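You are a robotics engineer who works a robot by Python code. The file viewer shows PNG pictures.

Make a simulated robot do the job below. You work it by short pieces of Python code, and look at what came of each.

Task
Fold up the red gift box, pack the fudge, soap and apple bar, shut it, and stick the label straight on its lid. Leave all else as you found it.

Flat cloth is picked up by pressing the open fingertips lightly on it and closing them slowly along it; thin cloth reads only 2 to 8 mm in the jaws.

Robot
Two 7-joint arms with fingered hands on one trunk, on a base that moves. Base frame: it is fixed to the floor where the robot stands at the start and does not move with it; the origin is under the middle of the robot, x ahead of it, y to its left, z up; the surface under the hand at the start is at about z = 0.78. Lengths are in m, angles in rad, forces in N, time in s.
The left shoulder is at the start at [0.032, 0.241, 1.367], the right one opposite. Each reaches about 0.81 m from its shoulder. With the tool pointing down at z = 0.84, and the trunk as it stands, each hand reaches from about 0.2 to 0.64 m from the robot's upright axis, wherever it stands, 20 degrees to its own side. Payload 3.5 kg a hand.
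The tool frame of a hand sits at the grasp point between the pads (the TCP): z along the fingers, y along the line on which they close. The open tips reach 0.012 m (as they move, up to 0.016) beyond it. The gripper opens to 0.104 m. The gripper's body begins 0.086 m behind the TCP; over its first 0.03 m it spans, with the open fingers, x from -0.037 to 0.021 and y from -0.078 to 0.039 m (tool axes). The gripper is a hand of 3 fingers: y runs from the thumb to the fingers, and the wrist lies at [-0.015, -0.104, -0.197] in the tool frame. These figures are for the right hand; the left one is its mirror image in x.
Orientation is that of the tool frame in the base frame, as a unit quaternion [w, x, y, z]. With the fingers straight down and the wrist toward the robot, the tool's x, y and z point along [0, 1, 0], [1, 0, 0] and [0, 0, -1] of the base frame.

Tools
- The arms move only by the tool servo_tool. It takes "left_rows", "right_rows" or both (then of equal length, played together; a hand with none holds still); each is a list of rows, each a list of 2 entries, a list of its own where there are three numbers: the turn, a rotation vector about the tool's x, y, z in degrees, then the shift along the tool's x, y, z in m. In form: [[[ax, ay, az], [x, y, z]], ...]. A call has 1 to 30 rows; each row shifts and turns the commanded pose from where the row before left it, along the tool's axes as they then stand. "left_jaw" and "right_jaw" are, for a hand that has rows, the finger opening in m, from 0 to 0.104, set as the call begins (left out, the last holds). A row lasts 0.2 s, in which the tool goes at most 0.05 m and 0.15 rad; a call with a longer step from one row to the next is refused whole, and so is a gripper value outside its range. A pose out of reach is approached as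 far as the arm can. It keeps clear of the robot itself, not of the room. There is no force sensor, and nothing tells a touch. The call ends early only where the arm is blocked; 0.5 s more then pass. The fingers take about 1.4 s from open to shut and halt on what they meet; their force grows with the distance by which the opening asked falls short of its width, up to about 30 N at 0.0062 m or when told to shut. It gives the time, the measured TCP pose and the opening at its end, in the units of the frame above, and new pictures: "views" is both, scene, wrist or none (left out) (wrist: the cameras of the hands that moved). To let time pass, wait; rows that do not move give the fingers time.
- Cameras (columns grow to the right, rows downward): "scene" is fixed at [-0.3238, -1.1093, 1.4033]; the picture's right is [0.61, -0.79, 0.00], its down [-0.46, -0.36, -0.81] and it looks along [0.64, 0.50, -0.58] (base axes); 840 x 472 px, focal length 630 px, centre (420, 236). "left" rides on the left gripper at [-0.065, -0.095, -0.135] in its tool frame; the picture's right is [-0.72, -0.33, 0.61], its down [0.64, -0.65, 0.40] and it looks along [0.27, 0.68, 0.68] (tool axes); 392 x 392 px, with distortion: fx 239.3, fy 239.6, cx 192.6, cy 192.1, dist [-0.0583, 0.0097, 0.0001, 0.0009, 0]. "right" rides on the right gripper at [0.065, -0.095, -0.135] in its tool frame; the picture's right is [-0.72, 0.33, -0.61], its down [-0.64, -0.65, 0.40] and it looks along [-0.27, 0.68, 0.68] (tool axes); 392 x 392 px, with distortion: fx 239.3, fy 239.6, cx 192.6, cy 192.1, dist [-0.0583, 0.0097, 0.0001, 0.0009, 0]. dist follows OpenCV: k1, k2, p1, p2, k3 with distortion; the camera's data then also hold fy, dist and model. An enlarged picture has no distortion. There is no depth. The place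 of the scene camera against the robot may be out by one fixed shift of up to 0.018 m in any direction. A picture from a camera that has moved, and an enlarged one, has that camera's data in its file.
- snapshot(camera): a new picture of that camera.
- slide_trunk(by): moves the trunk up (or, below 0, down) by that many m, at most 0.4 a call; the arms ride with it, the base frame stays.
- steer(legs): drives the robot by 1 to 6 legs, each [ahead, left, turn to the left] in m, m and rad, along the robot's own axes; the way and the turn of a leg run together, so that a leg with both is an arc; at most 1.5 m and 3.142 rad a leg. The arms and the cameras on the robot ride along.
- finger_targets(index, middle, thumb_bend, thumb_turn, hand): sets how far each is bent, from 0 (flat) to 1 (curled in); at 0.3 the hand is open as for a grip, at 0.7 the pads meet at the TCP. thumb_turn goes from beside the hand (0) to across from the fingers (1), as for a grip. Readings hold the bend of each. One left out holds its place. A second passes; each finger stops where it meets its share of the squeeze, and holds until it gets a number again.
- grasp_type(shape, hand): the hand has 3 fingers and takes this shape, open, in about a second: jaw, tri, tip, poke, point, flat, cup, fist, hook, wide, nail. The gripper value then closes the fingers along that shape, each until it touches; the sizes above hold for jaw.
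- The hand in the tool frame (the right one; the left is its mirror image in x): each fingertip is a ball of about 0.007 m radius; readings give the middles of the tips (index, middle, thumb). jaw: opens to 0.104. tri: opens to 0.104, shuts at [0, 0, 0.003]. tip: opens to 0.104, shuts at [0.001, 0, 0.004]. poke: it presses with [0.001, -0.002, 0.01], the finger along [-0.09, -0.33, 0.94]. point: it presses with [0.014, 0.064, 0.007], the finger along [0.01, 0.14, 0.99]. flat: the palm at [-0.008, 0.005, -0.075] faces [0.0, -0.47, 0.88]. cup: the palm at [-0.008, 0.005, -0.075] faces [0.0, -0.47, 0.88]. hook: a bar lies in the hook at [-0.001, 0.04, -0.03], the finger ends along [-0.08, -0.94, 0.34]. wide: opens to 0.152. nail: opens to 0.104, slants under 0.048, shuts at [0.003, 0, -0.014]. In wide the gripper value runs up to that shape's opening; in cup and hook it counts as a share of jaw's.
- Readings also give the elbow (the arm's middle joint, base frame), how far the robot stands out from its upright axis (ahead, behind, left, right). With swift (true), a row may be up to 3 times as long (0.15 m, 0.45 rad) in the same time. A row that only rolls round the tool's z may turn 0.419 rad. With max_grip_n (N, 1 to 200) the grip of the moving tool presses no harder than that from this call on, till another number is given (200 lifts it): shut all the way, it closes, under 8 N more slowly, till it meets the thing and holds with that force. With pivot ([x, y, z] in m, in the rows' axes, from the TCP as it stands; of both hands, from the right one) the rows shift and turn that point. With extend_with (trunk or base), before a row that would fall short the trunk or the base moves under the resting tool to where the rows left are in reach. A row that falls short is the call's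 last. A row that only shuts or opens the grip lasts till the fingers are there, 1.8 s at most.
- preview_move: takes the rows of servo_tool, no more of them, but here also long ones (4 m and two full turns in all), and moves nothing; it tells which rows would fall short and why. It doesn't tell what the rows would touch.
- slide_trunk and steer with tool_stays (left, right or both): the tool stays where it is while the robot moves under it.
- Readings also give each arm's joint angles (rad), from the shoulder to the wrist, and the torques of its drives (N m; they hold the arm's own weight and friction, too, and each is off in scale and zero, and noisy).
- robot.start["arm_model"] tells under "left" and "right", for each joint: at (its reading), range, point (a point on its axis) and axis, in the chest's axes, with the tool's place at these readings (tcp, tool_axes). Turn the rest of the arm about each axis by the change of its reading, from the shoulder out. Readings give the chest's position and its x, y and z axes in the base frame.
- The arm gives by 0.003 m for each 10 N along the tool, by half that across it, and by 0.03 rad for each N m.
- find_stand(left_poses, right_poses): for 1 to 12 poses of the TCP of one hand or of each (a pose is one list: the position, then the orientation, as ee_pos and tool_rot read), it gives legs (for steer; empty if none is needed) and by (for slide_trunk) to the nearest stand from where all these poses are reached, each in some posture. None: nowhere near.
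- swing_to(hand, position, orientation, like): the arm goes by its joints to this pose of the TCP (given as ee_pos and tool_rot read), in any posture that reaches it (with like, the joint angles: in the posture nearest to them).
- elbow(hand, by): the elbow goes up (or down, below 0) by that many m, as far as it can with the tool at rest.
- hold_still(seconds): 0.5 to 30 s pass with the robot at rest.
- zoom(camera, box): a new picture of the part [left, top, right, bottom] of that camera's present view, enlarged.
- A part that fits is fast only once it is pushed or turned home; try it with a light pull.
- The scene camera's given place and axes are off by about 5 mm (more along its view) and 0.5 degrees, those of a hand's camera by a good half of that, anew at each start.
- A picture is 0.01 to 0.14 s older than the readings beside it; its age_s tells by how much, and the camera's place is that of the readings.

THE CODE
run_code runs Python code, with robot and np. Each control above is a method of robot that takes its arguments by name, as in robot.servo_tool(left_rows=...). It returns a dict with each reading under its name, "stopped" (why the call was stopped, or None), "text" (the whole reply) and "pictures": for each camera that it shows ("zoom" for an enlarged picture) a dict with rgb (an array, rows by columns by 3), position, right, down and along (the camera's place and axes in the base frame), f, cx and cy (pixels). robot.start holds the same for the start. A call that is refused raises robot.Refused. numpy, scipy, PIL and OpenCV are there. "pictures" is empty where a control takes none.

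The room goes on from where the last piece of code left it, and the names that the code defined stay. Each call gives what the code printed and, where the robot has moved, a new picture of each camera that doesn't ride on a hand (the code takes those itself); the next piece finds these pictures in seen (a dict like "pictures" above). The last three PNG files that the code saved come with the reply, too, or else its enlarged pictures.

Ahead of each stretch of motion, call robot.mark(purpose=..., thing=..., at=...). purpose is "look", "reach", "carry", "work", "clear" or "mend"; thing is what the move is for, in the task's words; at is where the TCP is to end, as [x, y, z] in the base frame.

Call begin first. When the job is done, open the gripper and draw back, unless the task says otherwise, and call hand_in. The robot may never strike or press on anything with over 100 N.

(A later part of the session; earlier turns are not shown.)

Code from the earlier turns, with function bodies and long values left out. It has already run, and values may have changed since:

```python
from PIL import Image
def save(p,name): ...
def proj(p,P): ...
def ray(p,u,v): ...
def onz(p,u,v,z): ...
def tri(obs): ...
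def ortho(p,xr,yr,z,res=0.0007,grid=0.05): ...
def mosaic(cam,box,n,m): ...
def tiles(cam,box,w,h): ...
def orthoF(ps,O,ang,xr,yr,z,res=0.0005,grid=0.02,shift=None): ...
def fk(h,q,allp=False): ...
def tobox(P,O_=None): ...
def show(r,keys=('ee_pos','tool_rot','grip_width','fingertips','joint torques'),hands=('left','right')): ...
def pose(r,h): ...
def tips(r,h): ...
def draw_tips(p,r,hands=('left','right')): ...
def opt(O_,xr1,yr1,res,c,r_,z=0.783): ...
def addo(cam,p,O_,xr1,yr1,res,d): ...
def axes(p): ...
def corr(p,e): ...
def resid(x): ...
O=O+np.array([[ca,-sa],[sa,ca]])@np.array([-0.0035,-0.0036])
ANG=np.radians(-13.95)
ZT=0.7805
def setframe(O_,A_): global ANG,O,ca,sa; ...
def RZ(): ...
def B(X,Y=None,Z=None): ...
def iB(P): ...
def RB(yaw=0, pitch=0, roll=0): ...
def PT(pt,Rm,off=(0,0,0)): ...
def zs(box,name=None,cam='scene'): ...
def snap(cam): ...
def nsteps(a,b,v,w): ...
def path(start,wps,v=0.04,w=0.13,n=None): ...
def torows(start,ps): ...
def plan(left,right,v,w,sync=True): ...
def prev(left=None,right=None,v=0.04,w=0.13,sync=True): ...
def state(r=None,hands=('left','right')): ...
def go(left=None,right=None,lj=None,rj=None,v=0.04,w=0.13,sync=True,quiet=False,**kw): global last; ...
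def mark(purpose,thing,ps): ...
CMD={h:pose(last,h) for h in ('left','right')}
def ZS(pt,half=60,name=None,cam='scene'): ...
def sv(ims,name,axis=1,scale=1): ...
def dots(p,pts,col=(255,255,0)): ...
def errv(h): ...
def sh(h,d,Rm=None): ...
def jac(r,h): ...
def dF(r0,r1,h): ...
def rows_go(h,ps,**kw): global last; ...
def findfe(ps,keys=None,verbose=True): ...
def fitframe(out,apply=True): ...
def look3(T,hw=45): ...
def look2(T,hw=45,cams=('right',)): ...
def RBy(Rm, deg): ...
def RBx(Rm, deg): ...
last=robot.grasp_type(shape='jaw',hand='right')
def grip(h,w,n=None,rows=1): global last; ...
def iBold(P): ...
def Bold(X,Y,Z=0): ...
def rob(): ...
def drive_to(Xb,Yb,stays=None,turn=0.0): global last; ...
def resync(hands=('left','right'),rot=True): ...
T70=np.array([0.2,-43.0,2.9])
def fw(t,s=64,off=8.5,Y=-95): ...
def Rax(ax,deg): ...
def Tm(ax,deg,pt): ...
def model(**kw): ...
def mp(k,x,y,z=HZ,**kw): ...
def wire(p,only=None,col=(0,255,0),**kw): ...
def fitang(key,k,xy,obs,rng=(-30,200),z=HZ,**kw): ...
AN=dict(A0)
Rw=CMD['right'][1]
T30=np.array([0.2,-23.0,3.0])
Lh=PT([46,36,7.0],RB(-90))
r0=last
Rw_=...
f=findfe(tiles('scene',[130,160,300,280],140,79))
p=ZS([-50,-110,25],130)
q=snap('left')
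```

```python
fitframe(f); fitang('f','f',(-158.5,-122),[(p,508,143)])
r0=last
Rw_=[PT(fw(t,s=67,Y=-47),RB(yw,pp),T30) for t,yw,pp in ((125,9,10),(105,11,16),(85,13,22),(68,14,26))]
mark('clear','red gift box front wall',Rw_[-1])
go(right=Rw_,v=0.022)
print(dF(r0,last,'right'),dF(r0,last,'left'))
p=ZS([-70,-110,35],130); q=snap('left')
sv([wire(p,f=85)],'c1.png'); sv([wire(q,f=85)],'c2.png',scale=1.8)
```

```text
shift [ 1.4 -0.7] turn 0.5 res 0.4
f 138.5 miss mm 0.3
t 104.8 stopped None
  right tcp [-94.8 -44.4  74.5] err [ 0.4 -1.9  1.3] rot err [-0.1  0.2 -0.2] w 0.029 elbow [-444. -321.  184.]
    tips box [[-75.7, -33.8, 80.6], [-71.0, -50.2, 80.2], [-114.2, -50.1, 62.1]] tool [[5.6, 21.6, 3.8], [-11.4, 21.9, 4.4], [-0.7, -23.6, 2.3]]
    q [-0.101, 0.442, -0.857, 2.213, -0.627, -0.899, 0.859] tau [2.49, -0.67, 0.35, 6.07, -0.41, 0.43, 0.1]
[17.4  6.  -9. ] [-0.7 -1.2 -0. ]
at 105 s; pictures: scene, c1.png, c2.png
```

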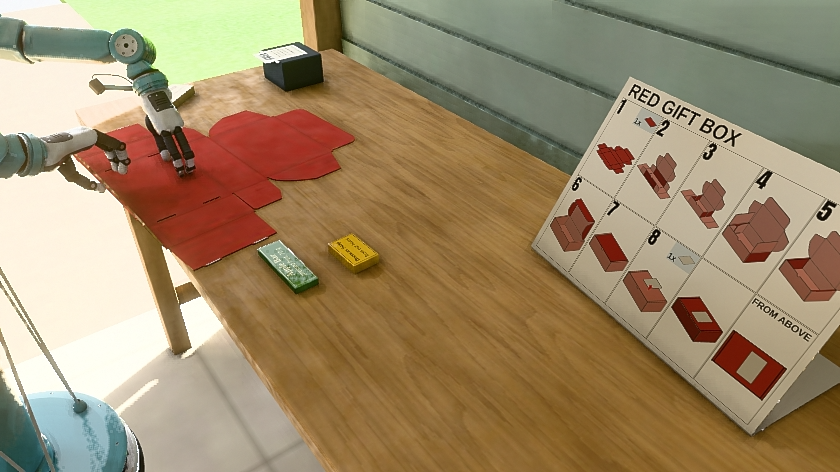

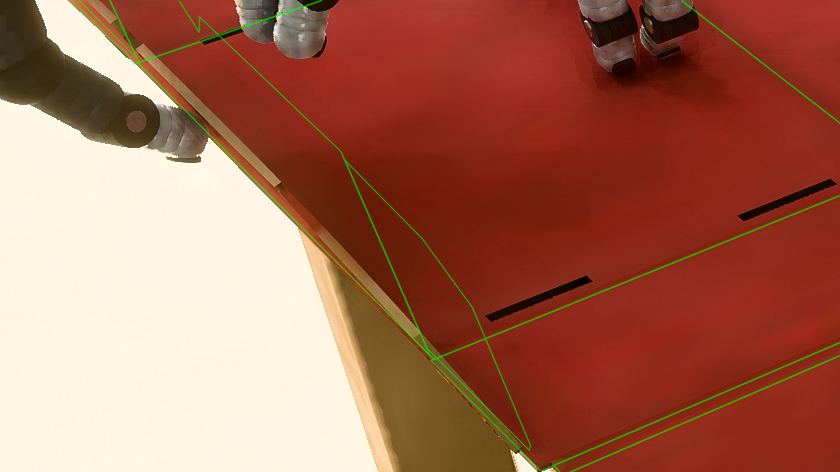

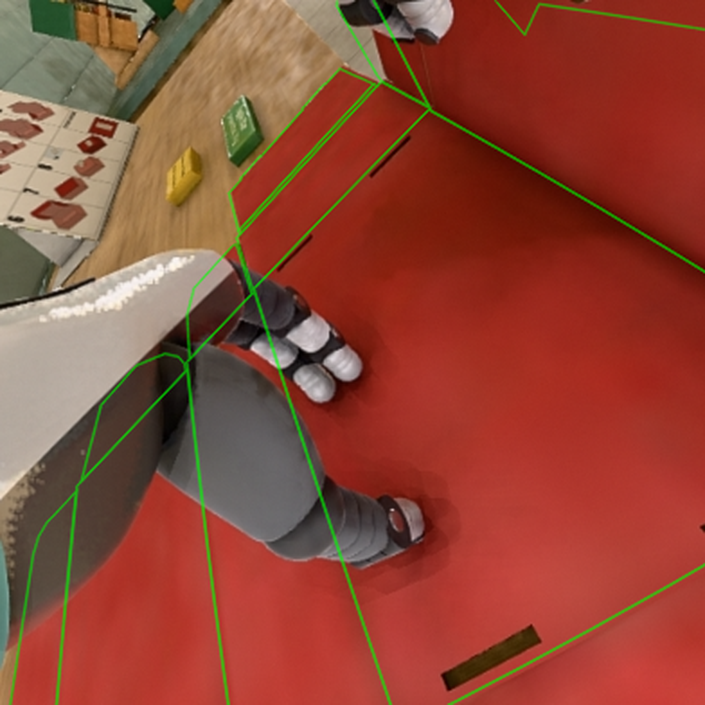

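```python
fitang('f','f',(-158.5,-122),[(p,279,184)])
r0=last
Rw_=[PT(fw(t,s=65,Y=-47),RB(yw,pp),T30) for t,yw,pp in ((90,13,22),(112,11,16),(134,9,10),(156,8,6),(180,8,5))]
mark('work','red gift box front wall',Rw_[-1])
go(right=Rw_,v=0.019)
state(hands=('left',))
f=findfe(tiles('scene',[130,160,300,280],140,79))
p=ZS([-50,-110,25],130); q=snap('left')
sv([wire(p,f=172)],'c1.png'); sv([wire(q,f=172)],'c2.png',scale=1.8)
```

```text
f 70.5 miss mm 0.9
!! t: 107.4
left_ee_pos: [0.2473, -0.0668, 0.7944]
left_tool_rot: [0.002, 0.996, -0.087, 0.003]
left_grip_width: 0.0612
left_shape: jaw
left_bend: [0.47, 0.46, 0.46, 1.0]
left_fingertips: [[-0.006, 0.0371, 0.0042], [0.0105, 0.0378, 0.0041], [-0.0007, -0.037, 0.0034]]
left_joint angles: [0.82, 0.253, -0.934, 1.148, 1.241, -1.094, -1.012]
left_joint torques: [10.53, 0.28, 2.16, 2.42, 0.06, 0.01, 0.04]
left_elbow: [0.0924, 0.2376, 1.0327]
right_ee_pos: [0.1918, -0.132, 0.829]
right_tool_rot: [0.018, 0.716, 0.697, 0.025]
right_grip_width: 0.0316
right_shape: jaw
right_bend: [0.56, 0.56, 0.61, 1.0]
right_fingertips: [[0.0059, 0.0252, 0.0035], [-0.0113, 0.0248, 0.004], [0.0011, -0.0153, 0.0002]]
right_joint angles: [0.328, 0.185, -0.745, 1.85, -0.082, -1.293, 0.604]
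right_joint torques: [6.62, -2.33, 1.81, 4.56, -0.41, 0.7, 0.19]
right_elbow: [-0.1575, -0.2874, 0.9578]
right joints allow a turn about the tool's z of: [0.524, -3.665]
trunk travel left (down, up): [-0.342, 0.412]
robot x, y, heading: [-0.2296, 0.0124, -0.236]
stands out: [0.545, 0.24, 0.372, 0.342]
chest position: [-0.2016, 0.0059, 1.2477]
chest axes: [[0.9684, -0.2304, -0.0956], [0.2315, 0.9728, 0.0002], [0.093, -0.0223, 0.9954]]
stopped in row 8 (right hand): the arm was blocked; the commanded pose is now the measured one
t 107.4 stopped stopped in row 8 (right hand): the arm was blocked; the commanded pose is now the measured one
  right tcp [  4.9 -38.6  48.5] err [-1.6  5.4 33.5] rot err [ 1.5  0.6 -0.3] w 0.0316 elbow [-313. -251.  177.]
    tips box [[29.1, -29.1, 46.6], [31.3, -46.2, 45.9], [-10.4, -39.7, 47.4]] tool [[5.9, 25.2, 3.5], [-11.3, 24.8, 4.0], [1.1, -15.3, 0.2]]
    q [0.328, 0.185, -0.745, 1.85, -0.082, -1.293, 0.604] tau [6.62, -2.33, 1.81, 4.56, -0.41, 0.7, 0.19]
t 107.4 stopped stopped in row 8 (right hand): the arm was blocked; the commanded pose is now the measured one
  left tcp [48.5 35.1 13.9] err [ 3.5 -1.3  6.9] rot err [-0.2  0.4 -0.3] w 0.0612 elbow [-156.  309.  252.]
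    tips box [[42.4, -2.0, 9.8], [58.9, -2.8, 10.0], [47.9, 72.1, 10.4]] tool [[-6.0, 37.1, 4.2], [10.5, 37.8, 4.1], [-0.7, -37.0, 3.4]]
    q [0.82, 0.253, -0.934, 1.148, 1.241, -1.094, -1.012] tau [10.53, 0.28, 2.16, 2.42, 0.06, 0.01, 0.04]
{}
at 107 s; pictures: scene, c1.png, c2.png
```

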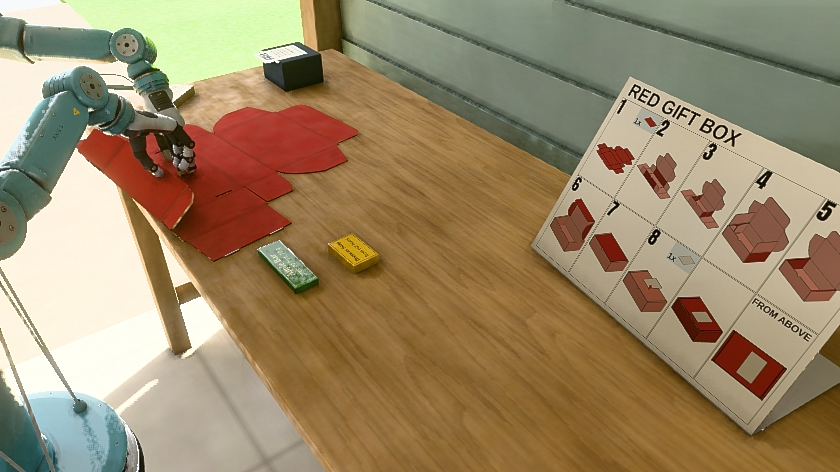

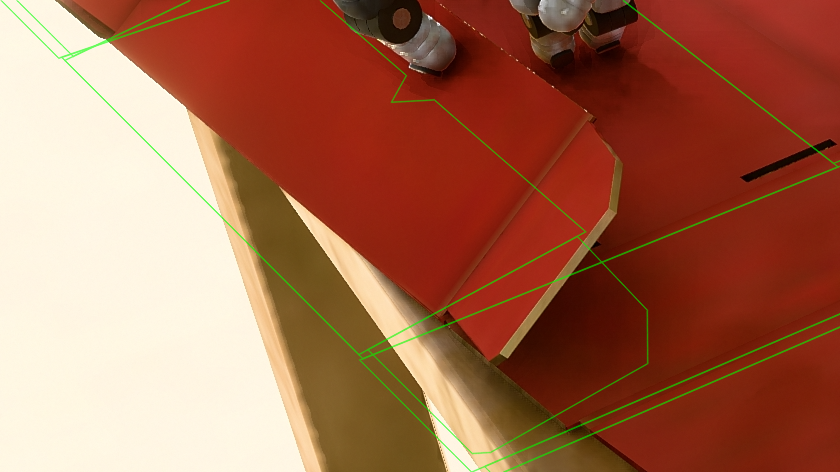

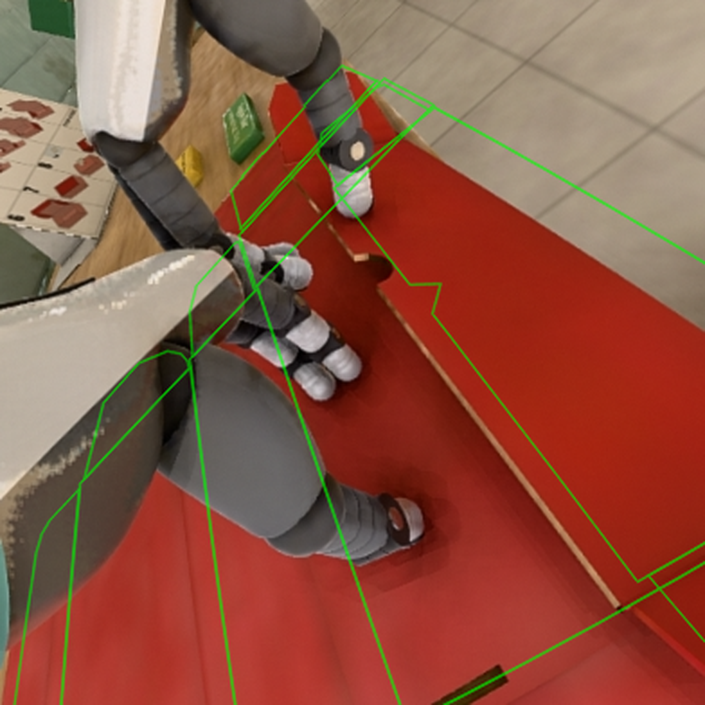

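```python
resync()
setframe(B(20,0,0)[:2],ANG+np.radians(4))
TS=tiles('scene',[60,90,380,300],140,79)
f=findfe(TS)
Image.fromarray(orthoF(TS,O,ANG,(-0.22,0.42),(-0.40,0.40),ZT+.003,res=0.0007,grid=0.05)).save('oS.png')
```

```text
left cmd moved [3.6 0.2 5.7]
right cmd moved [-3.6  4.8 32. ]
{'sRB': [-1.3, 2.3], 'tRB': [-5.7, 1.8], 'tRF': [-6.0, 4.4]}
at 107 s; pictures: scene, oS.png
```

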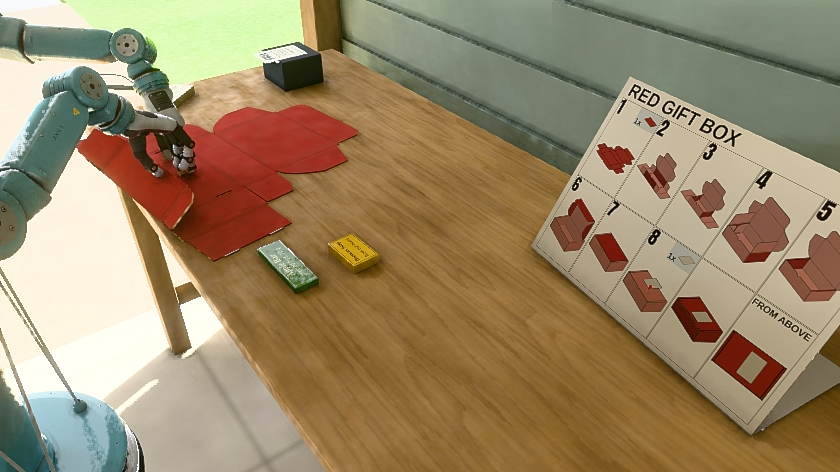

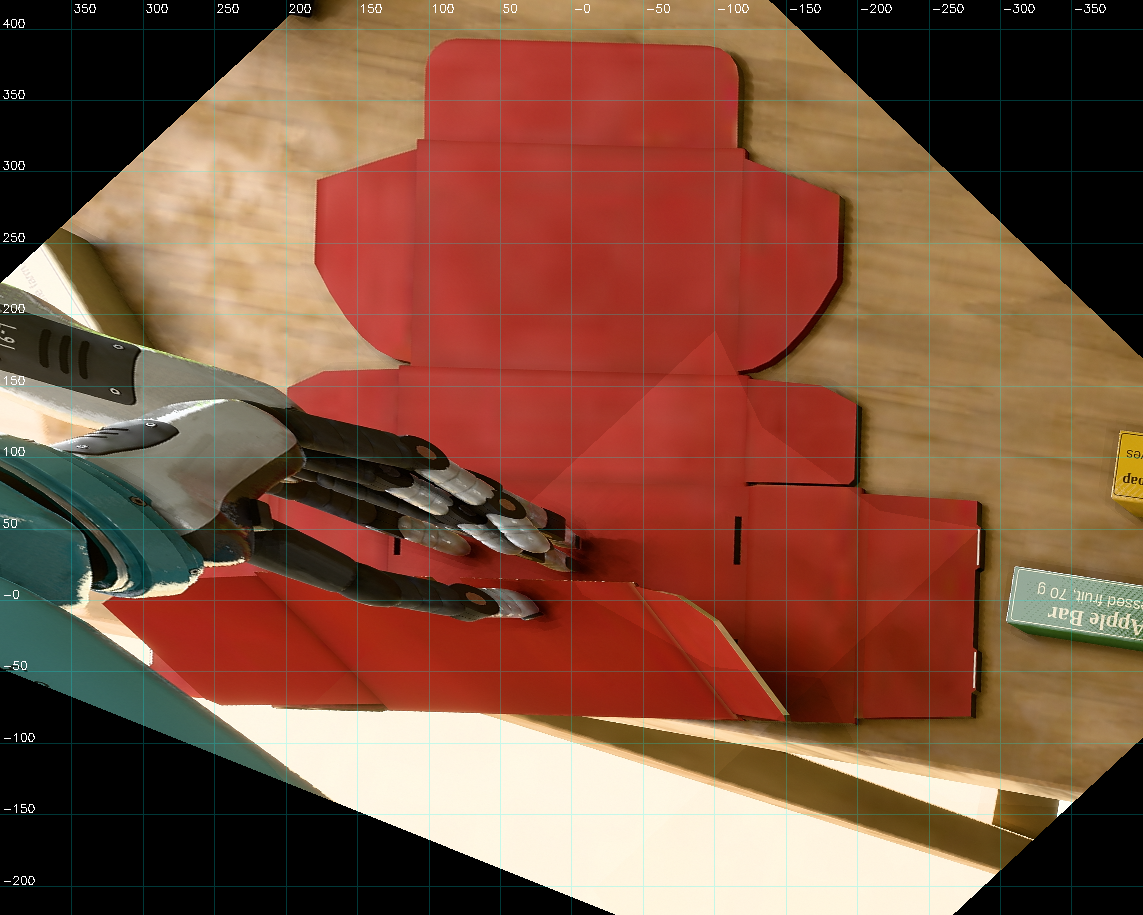

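```python
fitframe(f); state(); print(rob())
p=ZS([-50,-120,25],90); q=ZS([-70,-130,10],40)
sv([wire(p,f=142,efR=-18)],'c1.png'); sv([q],'c2.png')
```

```text
shift [2.  3.1] turn -1.56 res 0.3
t 107.4 stopped stopped in row 8 (right hand): the arm was blocked; the commanded pose is now the measured one
  left tcp [28.1 30.7 13.9] err [-0.1 -1.5  1.2] rot err [0. 0. 0.] w 0.0612 elbow [-165.  313.  252.]
    tips box [[20.4, -6.1, 9.8], [36.9, -7.6, 10.0], [29.1, 67.6, 10.4]] tool [[-6.0, 37.1, 4.2], [10.5, 37.8, 4.1], [-0.7, -37.0, 3.4]]
    q [0.82, 0.253, -0.934, 1.148, 1.241, -1.094, -1.012] tau [10.53, 0.28, 2.16, 2.42, 0.06, 0.01, 0.04]
  right tcp [-18.6 -41.1  48.5] err [2.1 0.5 1.5] rot err [0. 0. 0.] w 0.0316 elbow [-345. -240.  177.]
    tips box [[6.0, -32.7, 46.6], [7.4, -49.8, 45.9], [-33.9, -41.6, 47.4]] tool [[5.9, 25.2, 3.5], [-11.3, 24.8, 4.0], [1.1, -15.3, 0.2]]
    q [0.328, 0.185, -0.745, 1.85, -0.082, -1.293, 0.604] tau [6.62, -2.33, 1.81, 4.56, -0.41, 0.7, 0.19]
(array([-455.,   48.]), np.float64(-6.1))
at 107 s; pictures: c1.png, c2.png
```

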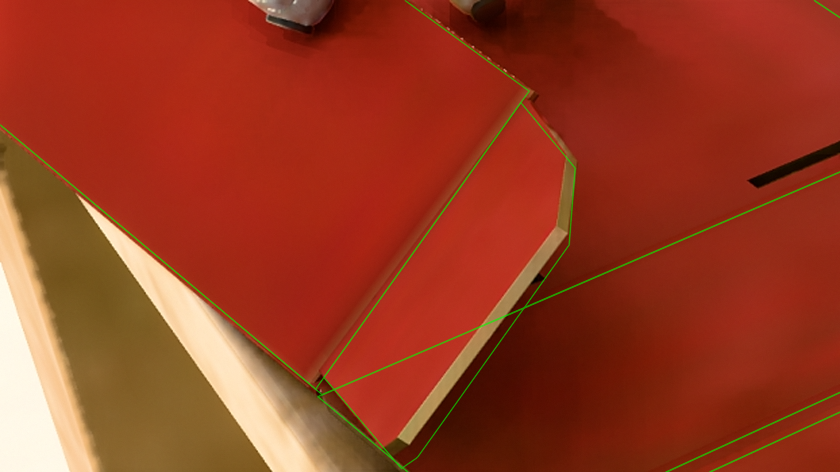

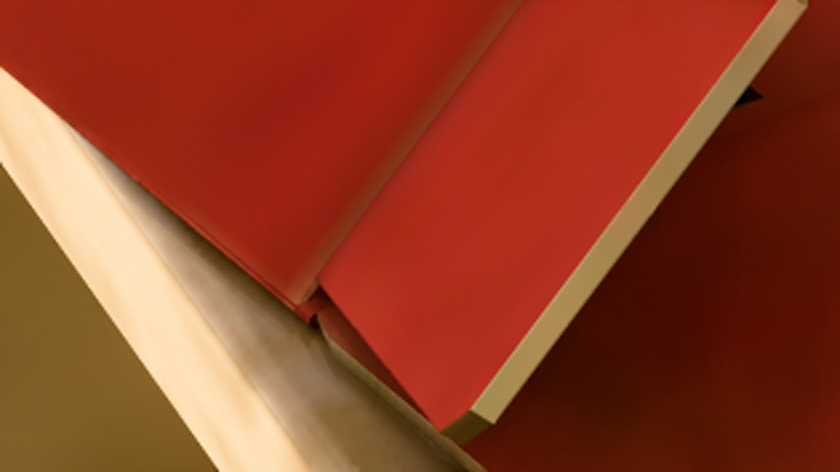

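```python
AN['f']=142
mark('clear','red gift box front wall',PT(fw(66,s=62,Y=-45),RB(5,20),T30))
go(left=[sh('left',[0,0,-5.5])],v=0.004,quiet=True)
Rw_=[PT(fw(t,s=64,Y=-44),RB(yw,pp),T30) for t,yw,pp in ((120,4,9),(100,3,14),(80,1,19))]+[PT([-104,-45,63],RB(0,22))]
go(right=Rw_,v=0.022,rj=0.03)
f=findfe(tiles('scene',[130,160,300,280],140,79))
p=ZS([-70,-110,35],130); q=snap('left')
sv([wire(p,f=71)],'c1.png'); sv([wire(q,f=71)],'c2.png',scale=1.8)
```

```text
t 110.0 stopped None
  right tcp [-104.5  -44.    63.9] err [-0.5  1.   0.9] rot err [-0.9 -0.1 -0.2] w 0.0321 elbow [-462. -267.  172.]
    tips box [[-83.2, -38.5, 68.4], [-83.8, -54.6, 68.9], [-124.1, -44.2, 51.8]] tool [[5.4, 21.4, 4.1], [-10.7, 21.0, 3.5], [-0.1, -22.7, 3.5]]
    q [-0.051, 0.314, -0.894, 2.124, -0.73, -1.1, 0.956] tau [2.63, -2.38, 0.73, 5.96, -0.45, 0.4, 0.14]
{'sRB': [0.1, 0.3], 'sRF': [0.1, 0.6], 'tRB': [0.2, -0.3], 'tRF': [0.2, 0.0]}
at 110 s; pictures: scene, c1.png, c2.png
```

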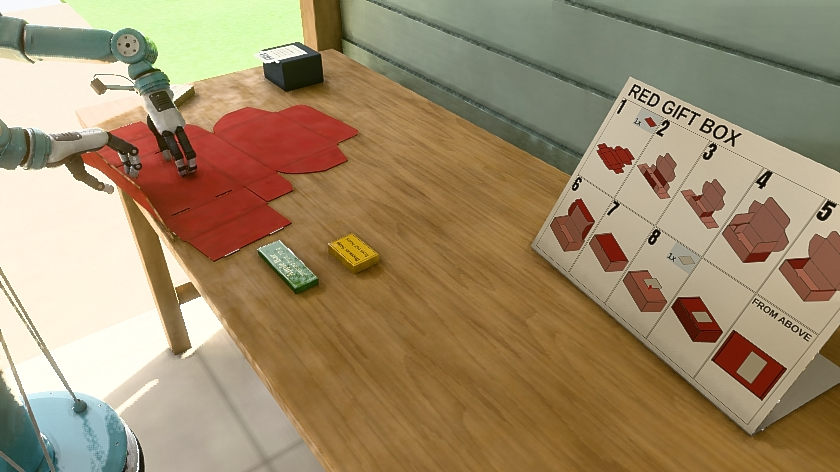

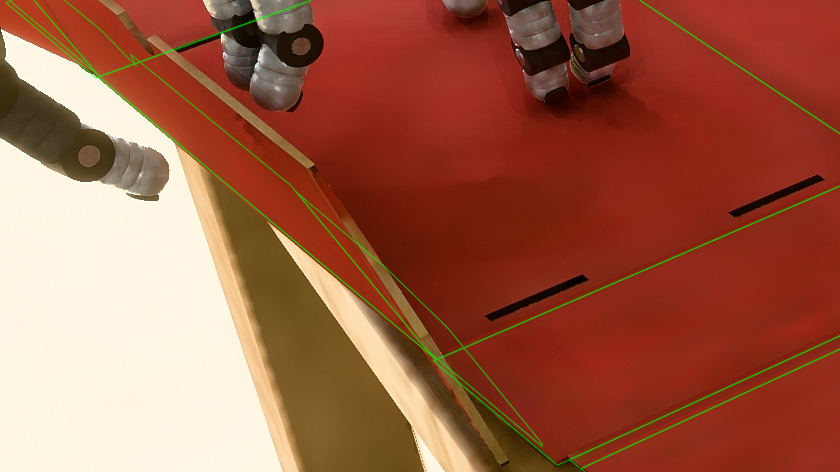

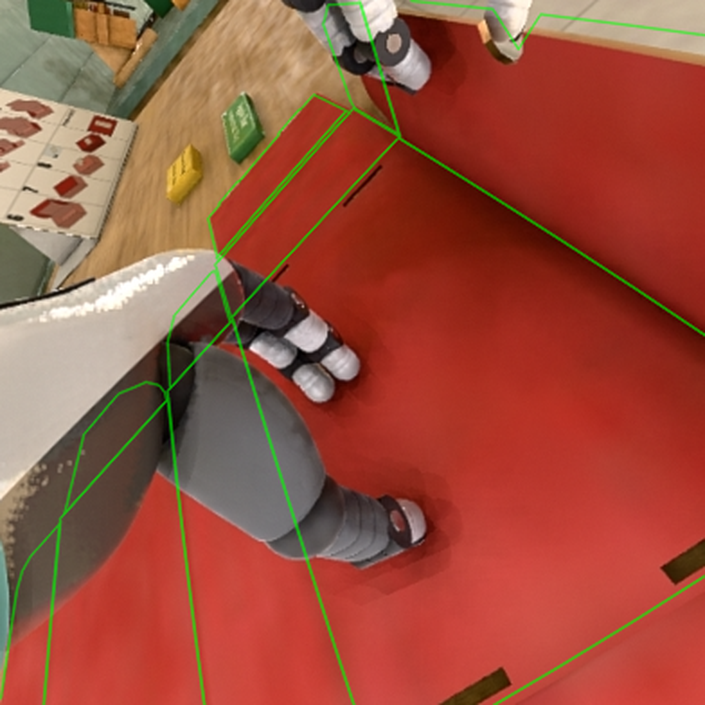

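```python
AN['f']=fitang('f','f',(-158.5,-122),[(p,312,167)])
AN['efR']=fitang('efR','efR',(-88,-199),[(p,503,461)],rng=(-60,60))
p=ZS([-90,150,35],100); q=snap('right')
sv([wire(p,efL=-14)],'c1.png'); sv([wire(q,efL=-14)],'c2.png',scale=1.8)
```

```text
f 77.0 miss mm 0.6
efR -9.5 miss mm 1.5
at 110 s; pictures: c1.png, c2.png
```

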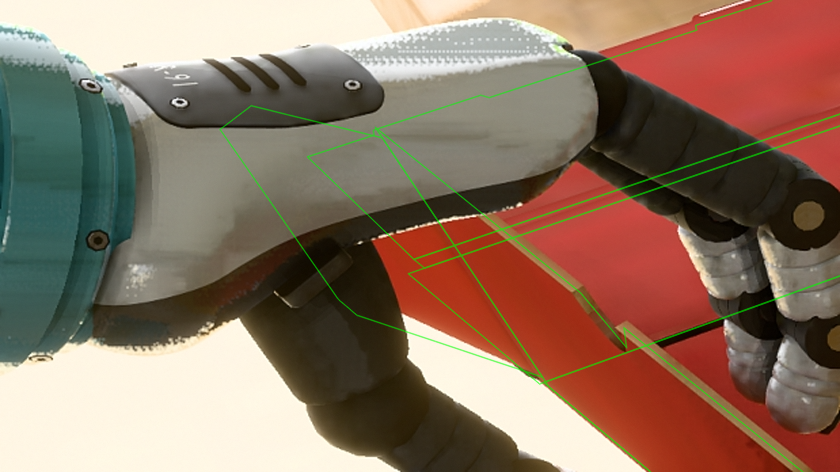

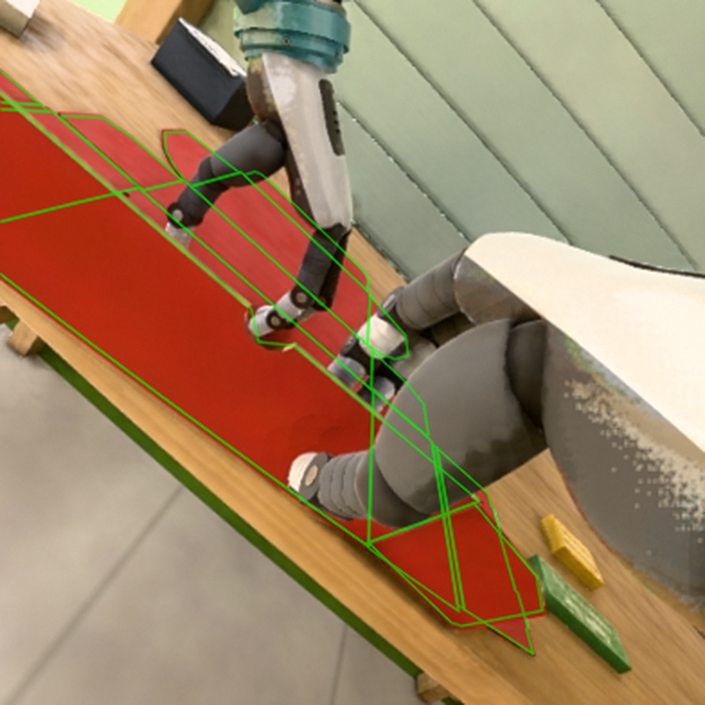

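```python
AN['efL']=-9
mark('reach','red gift box front wall',PT([-94,-45,61],RB(0,20)))
last=robot.slide_trunk(by=-0.07,tool_stays='both'); print(last['stopped']); resync(); 
Rl=RB(-72,14)
go(left=[sh('left',[2,5,40]),PT([70,200,75],RB(-80,8)),PT([92,318,50],Rl)],right=[PT([-94,-45,61],RB(0,20))],rj=0.02,v=0.04,sync=False)
grip('right',0.0,10)
last=robot.grasp_type(shape='flat',hand='left'); state()
sv([snap('left'),snap('right')],'c2.png',scale=1.8)
```

```text
None
left cmd moved [-0.2 -0.2 -0.3]
right cmd moved [-0.6  0.8  0.7]
t 113.9 stopped None
  left tcp [ 92.6 317.3  51.1] err [ 0.6 -0.7  1.1] rot err [ 0.3 -0.2  0.1] w 0.0595 elbow [-218.  469.  252.]
    tips box [[98.3, 280.3, 56.2], [115.0, 285.4, 55.7], [81.1, 352.0, 39.5]] tool [[-6.0, 37.1, 3.8], [11.5, 37.2, 4.3], [-0.3, -38.3, 2.6]]
    q [0.649, 0.782, -0.436, 1.164, 1.728, -1.215, -1.342] tau [10.49, 7.25, 4.29, 2.9, 0.77, 0.17, 0.12]
  right tcp [-93.6 -44.9  61.9] err [0.4 0.1 0.9] rot err [-0.2  0.   0.4] w 0.0196 elbow [-440. -261.  133.]
    tips box [[-76.7, -38.0, 63.9], [-76.4, -55.7, 63.7], [-108.8, -44.4, 52.5]] tool [[7.0, 16.5, 3.9], [-10.7, 16.9, 4.3], [0.4, -17.5, 3.6]]
    q [0.017, 0.284, -0.881, 2.236, -0.62, -1.248, 0.833] tau [2.26, -1.35, 0.97, 6.34, -0.49, 0.61, 0.22]
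grip right 0.0 None t 115.2
t 116.1 stopped None
  left tcp [ 92.6 317.3  51.1] err [ 0.6 -0.7  1.1] rot err [ 0.3 -0.2  0.1] w 0.0961 elbow [-218.  469.  252.]
    tips box [[109.2, 231.6, 94.8], [131.4, 232.3, 87.0], [60.1, 264.6, 106.2]] tool [[-10.7, 94.5, -21.9], [10.7, 98.6, -13.0], [-47.3, 52.0, -43.9]]
    q [0.649, 0.782, -0.436, 1.166, 1.728, -1.215, -1.342] tau [10.43, 6.82, 4.5, 2.58, 0.93, 0.17, 0.06]
  right tcp [-94.7 -44.1  61.1] err [-0.7  0.9  0.1] rot err [-0.2  0.   0.4] w 0.0001 elbow [-440. -260.  131.]
    tips box [[-87.9, -37.3, 59.0], [-88.4, -54.9, 60.7], [-100.8, -44.3, 56.0]] tool [[6.8, 5.7, 4.3], [-10.8, 5.9, 2.6], [-0.3, -7.4, 2.7]]
    q [0.016, 0.284, -0.881, 2.236, -0.623, -1.248, 0.833] tau [2.85, -2.4, 0.59, 5.88, -0.54, 0.6, 0.2]
at 116 s; pictures: scene, c2.png
```

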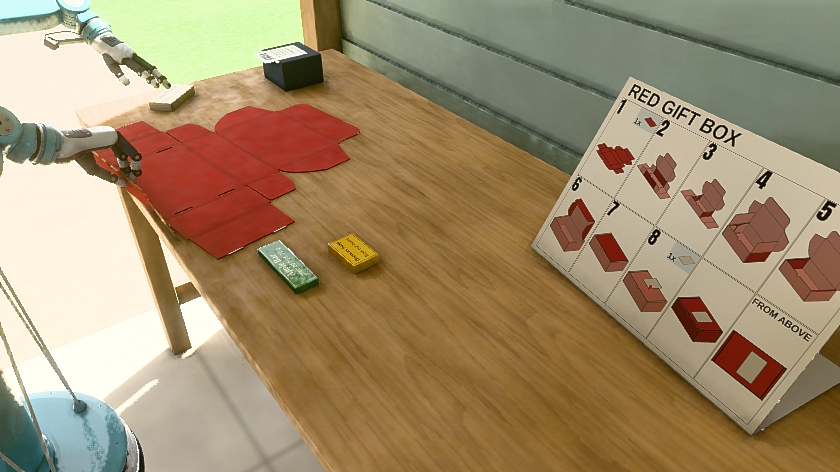

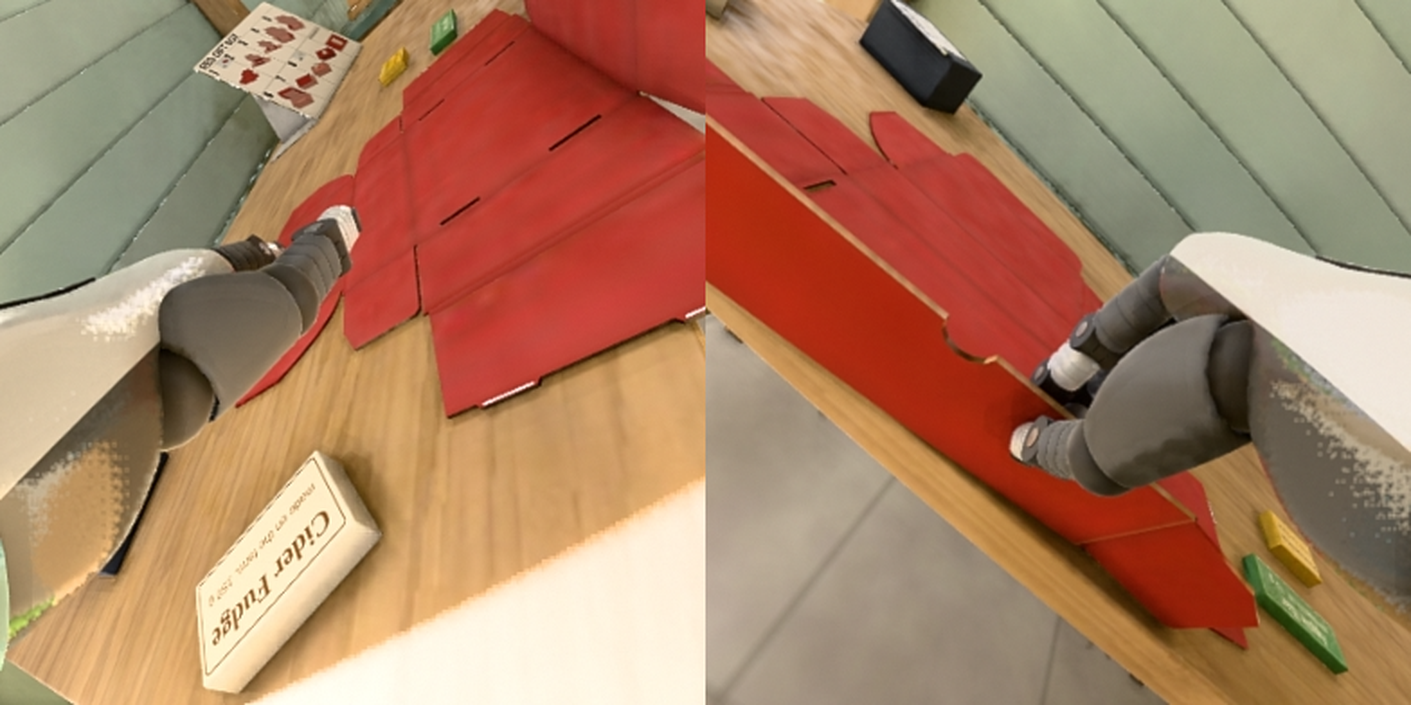

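```python
print(last['left_bend'])
mark('reach','red gift box back wall',PT([110,190,-30],Rl))
last=robot.finger_targets(thumb_bend=0.95,hand='left'); state(hands=('left',)); print(last['left_bend'])
p=ZS([90,290,95],90); sv([draw_tips(p,last)],'c1.png'); sv([draw_tips(snap('left'),last)],'c2.png',scale=1.8)
```

```text
[0.03, 0.05, 0.72, 0.21]
t 117.1 stopped None
  left tcp [ 92.6 317.2  51.1] err [ 0.6 -0.8  1.1] rot err [ 0.3 -0.2  0.1] w 0.0549 elbow [-218.  469.  252.]
    tips box [[108.0, 231.0, 98.0], [132.9, 227.4, 95.2], [56.5, 275.1, 112.4]] tool [[-12.0, 95.4, -25.0], [10.6, 105.5, -19.7], [-47.5, 42.6, -52.5]]
    q [0.649, 0.78, -0.436, 1.164, 1.728, -1.215, -1.342] tau [10.28, 6.86, 4.32, 2.75, 0.85, 0.1, 0.08]
[0.0, 0.0, 0.97, 0.01]
at 117 s; pictures: scene, c1.png, c2.png
```

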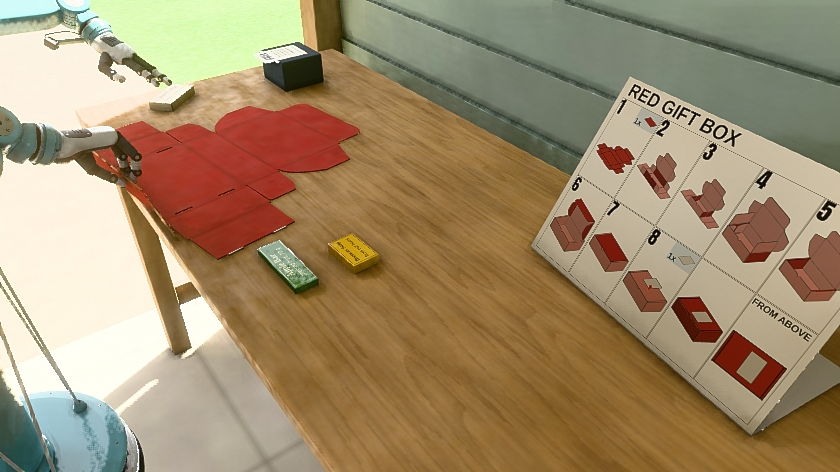

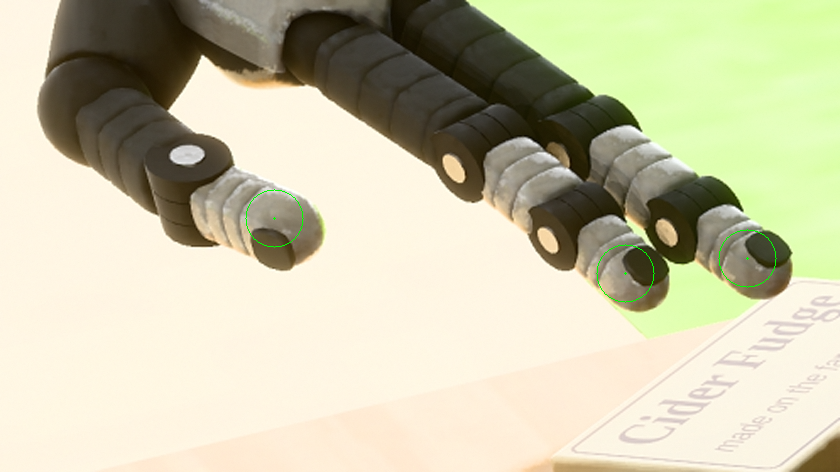

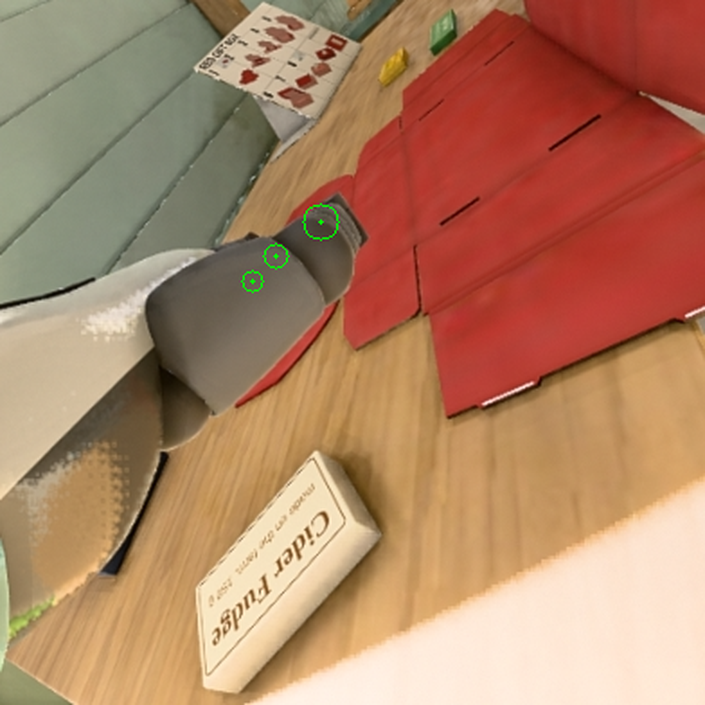

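```python
FI=np.array([-12.0,95.4,-25.0]); FM=np.array([10.6,105.5,-19.7])
Ft=np.array([[1,0,0],[0,0.875,0.485],[0,-0.485,0.875]]).T; Ft=Ft/np.linalg.norm(Ft,axis=0)
def flatL(th,sig,tau,roll):
    t=np.radians(th); es=np.array([np.cos(t),0,np.sin(t)]); nin=np.array([-np.sin(t),0,np.cos(t)])
    f_=np.array([0,-1.,0])-np.tan(np.radians(sig))*nin-np.tan(np.radians(tau))*es; f_/=np.linalg.norm(f_)
    r_=np.radians(roll); p_=np.array([np.sin(r_),0,-np.cos(r_)]); p_-=f_*(p_@f_); p_/=np.linalg.norm(p_)
    return RZ()@np.array([np.cross(f_,p_),f_,p_]).T@Ft.T
def bw(th,s=52,off=8.5,Y=108):
    t=np.radians(th); return [81+s*np.cos(t)+off*np.sin(t),Y,1.4+s*np.sin(t)-off*np.cos(t)]
SW=[(16,15,0,14),(40,8,8,40),(65,0,15,65),(90,-5,18,88),(115,-10,18,98),(140,-18,15,104)]
R1=flatL(*SW[0])
prev(left=[PT([133,225,12],R1,FI),PT([133,108,9],R1,FI)]+[PT(bw(a[0]),flatL(*a),FI) for a in SW[1:]])
mark('work','red gift box front wall',PT([-114,-45,48],RB(0,28)))
go(right=[PT([-114,-45,48],RB(0,28))],v=0.006)
p=ZS([80,0,25],260); sv([p],'c1.png'); sv([wire(snap('left'))],'c2.png',scale=1.8)
```

```text
24 rows: left hand would fall short: row 3, 4 (row 3: the arm is stretched; short by 0.022 m and 0.087 rad; another posture of the arm reaches the last pose; with extend_with the robot looks for a place from which the rows are in reach)
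left fingertips at the last pose, as now bent (base frame): [[0.275, 0.007, 0.822], [0.268, -0.011, 0.838], [0.294, 0.074, 0.813]]
t 118.3 stopped None
  right tcp [-115.4  -43.6   49.7] err [-1.4  1.4  1.7] rot err [-0.   0.3  0.2] w 0.0004 elbow [-479. -273.  143.]
    tips box [[-108.3, -36.8, 48.6], [-109.0, -54.4, 50.1], [-120.6, -43.9, 43.8]] tool [[6.8, 5.7, 4.3], [-10.8, 5.9, 2.6], [-0.3, -7.4, 2.7]]
    q [-0.105, 0.347, -0.927, 2.199, -0.888, -1.068, 1.025] tau [0.41, 0.03, 0.35, 3.8, -0.12, -0.01, 0.15]
at 118 s; pictures: scene, c1.png, c2.png
```

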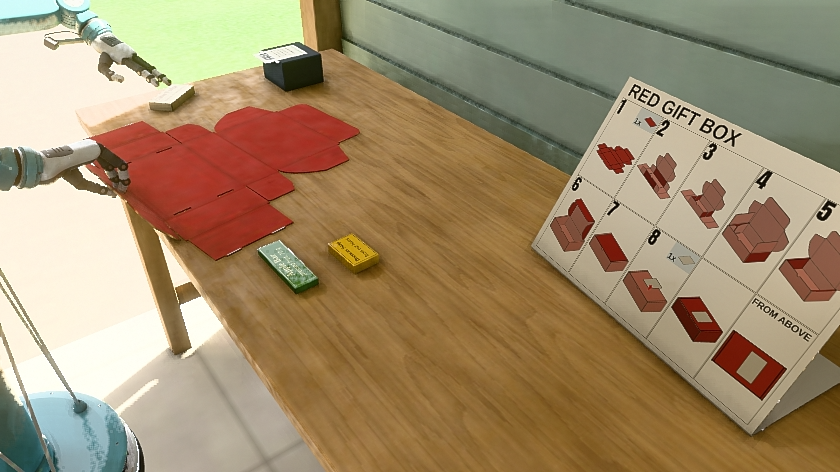

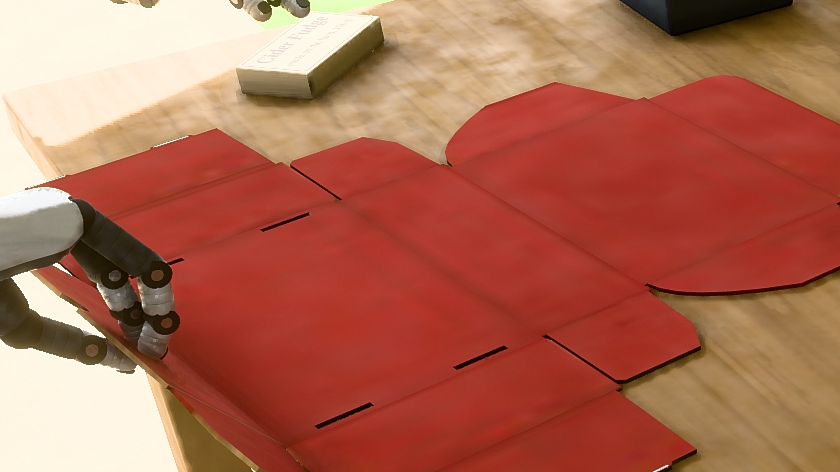

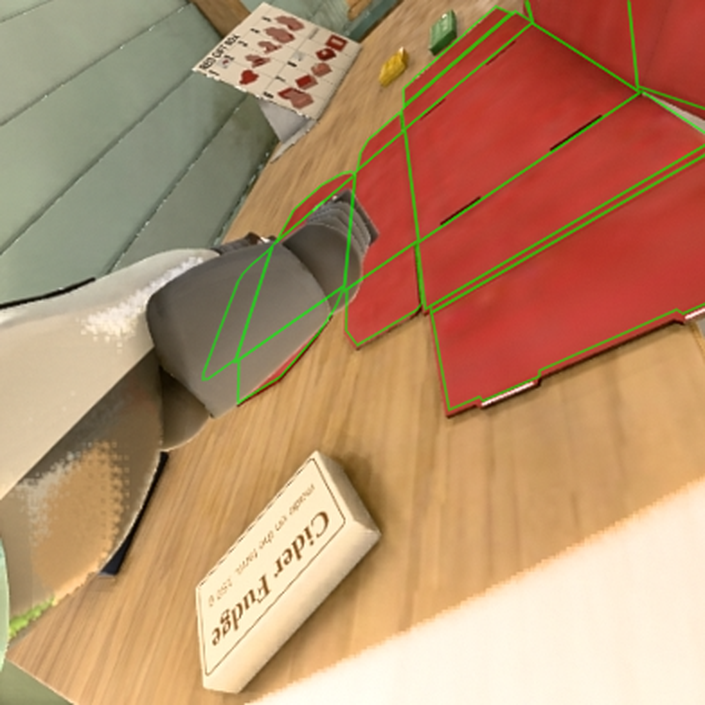

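```python
f=findfe(tiles('scene',[130,100,330,280],140,79))
p=ZS([-90,-120,25],110); sv([wire(p,f=53)],'c1.png')
p2=ZS([130,-170,5],90); sv([wire(p2)],'c2.png')
```

```text
{'sLB': [3.6, 1.0], 'sRB': [3.4, 0.1], 'sRF': [3.5, 0.3], 'tRB': [3.7, -0.5], 'tRF': [3.4, -0.3]}
at 118 s; pictures: c1.png, c2.png
```

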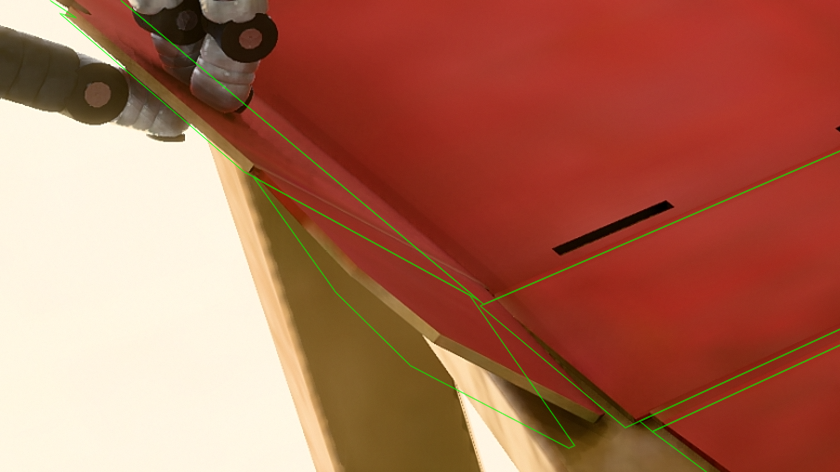

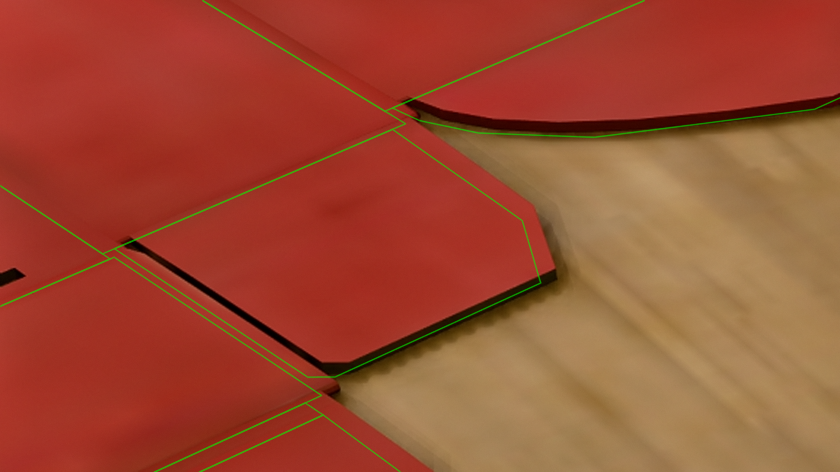

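```python
setframe(B(3.5,0,0)[:2],ANG)
g=PT([-112,-45,185],RB(0,3))
mark('carry','red gift box',g)
go(right=[PT([-100,-45,66],RB(0,18)),PT([-104,-45,120],RB(0,10)),g],v=0.02)
p=ZS([80,0,50],290); sv([p],'c1.png'); q=snap('left'); sv([q],'c2.png',scale=2.2)
```

```text
t 122.5 stopped None
  right tcp [-112.   -44.7  186.7] err [0.  0.3 1.7] rot err [0.2 0.1 0.2] w 0.0004 elbow [-151. -325.  422.]
    tips box [[-106.5, -38.9, 182.7], [-106.0, -55.5, 184.4], [-119.2, -45.0, 183.6]] tool [[5.8, 5.3, 4.3], [-10.8, 5.9, 2.6], [-0.3, -7.4, 2.7]]
    q [1.703, 0.424, -1.815, 2.468, 0.749, -1.689, 1.97] tau [9.96, -1.1, 4.18, 1.32, -0.69, -0.09, 0.17]
at 123 s; pictures: scene, c1.png, c2.png
```

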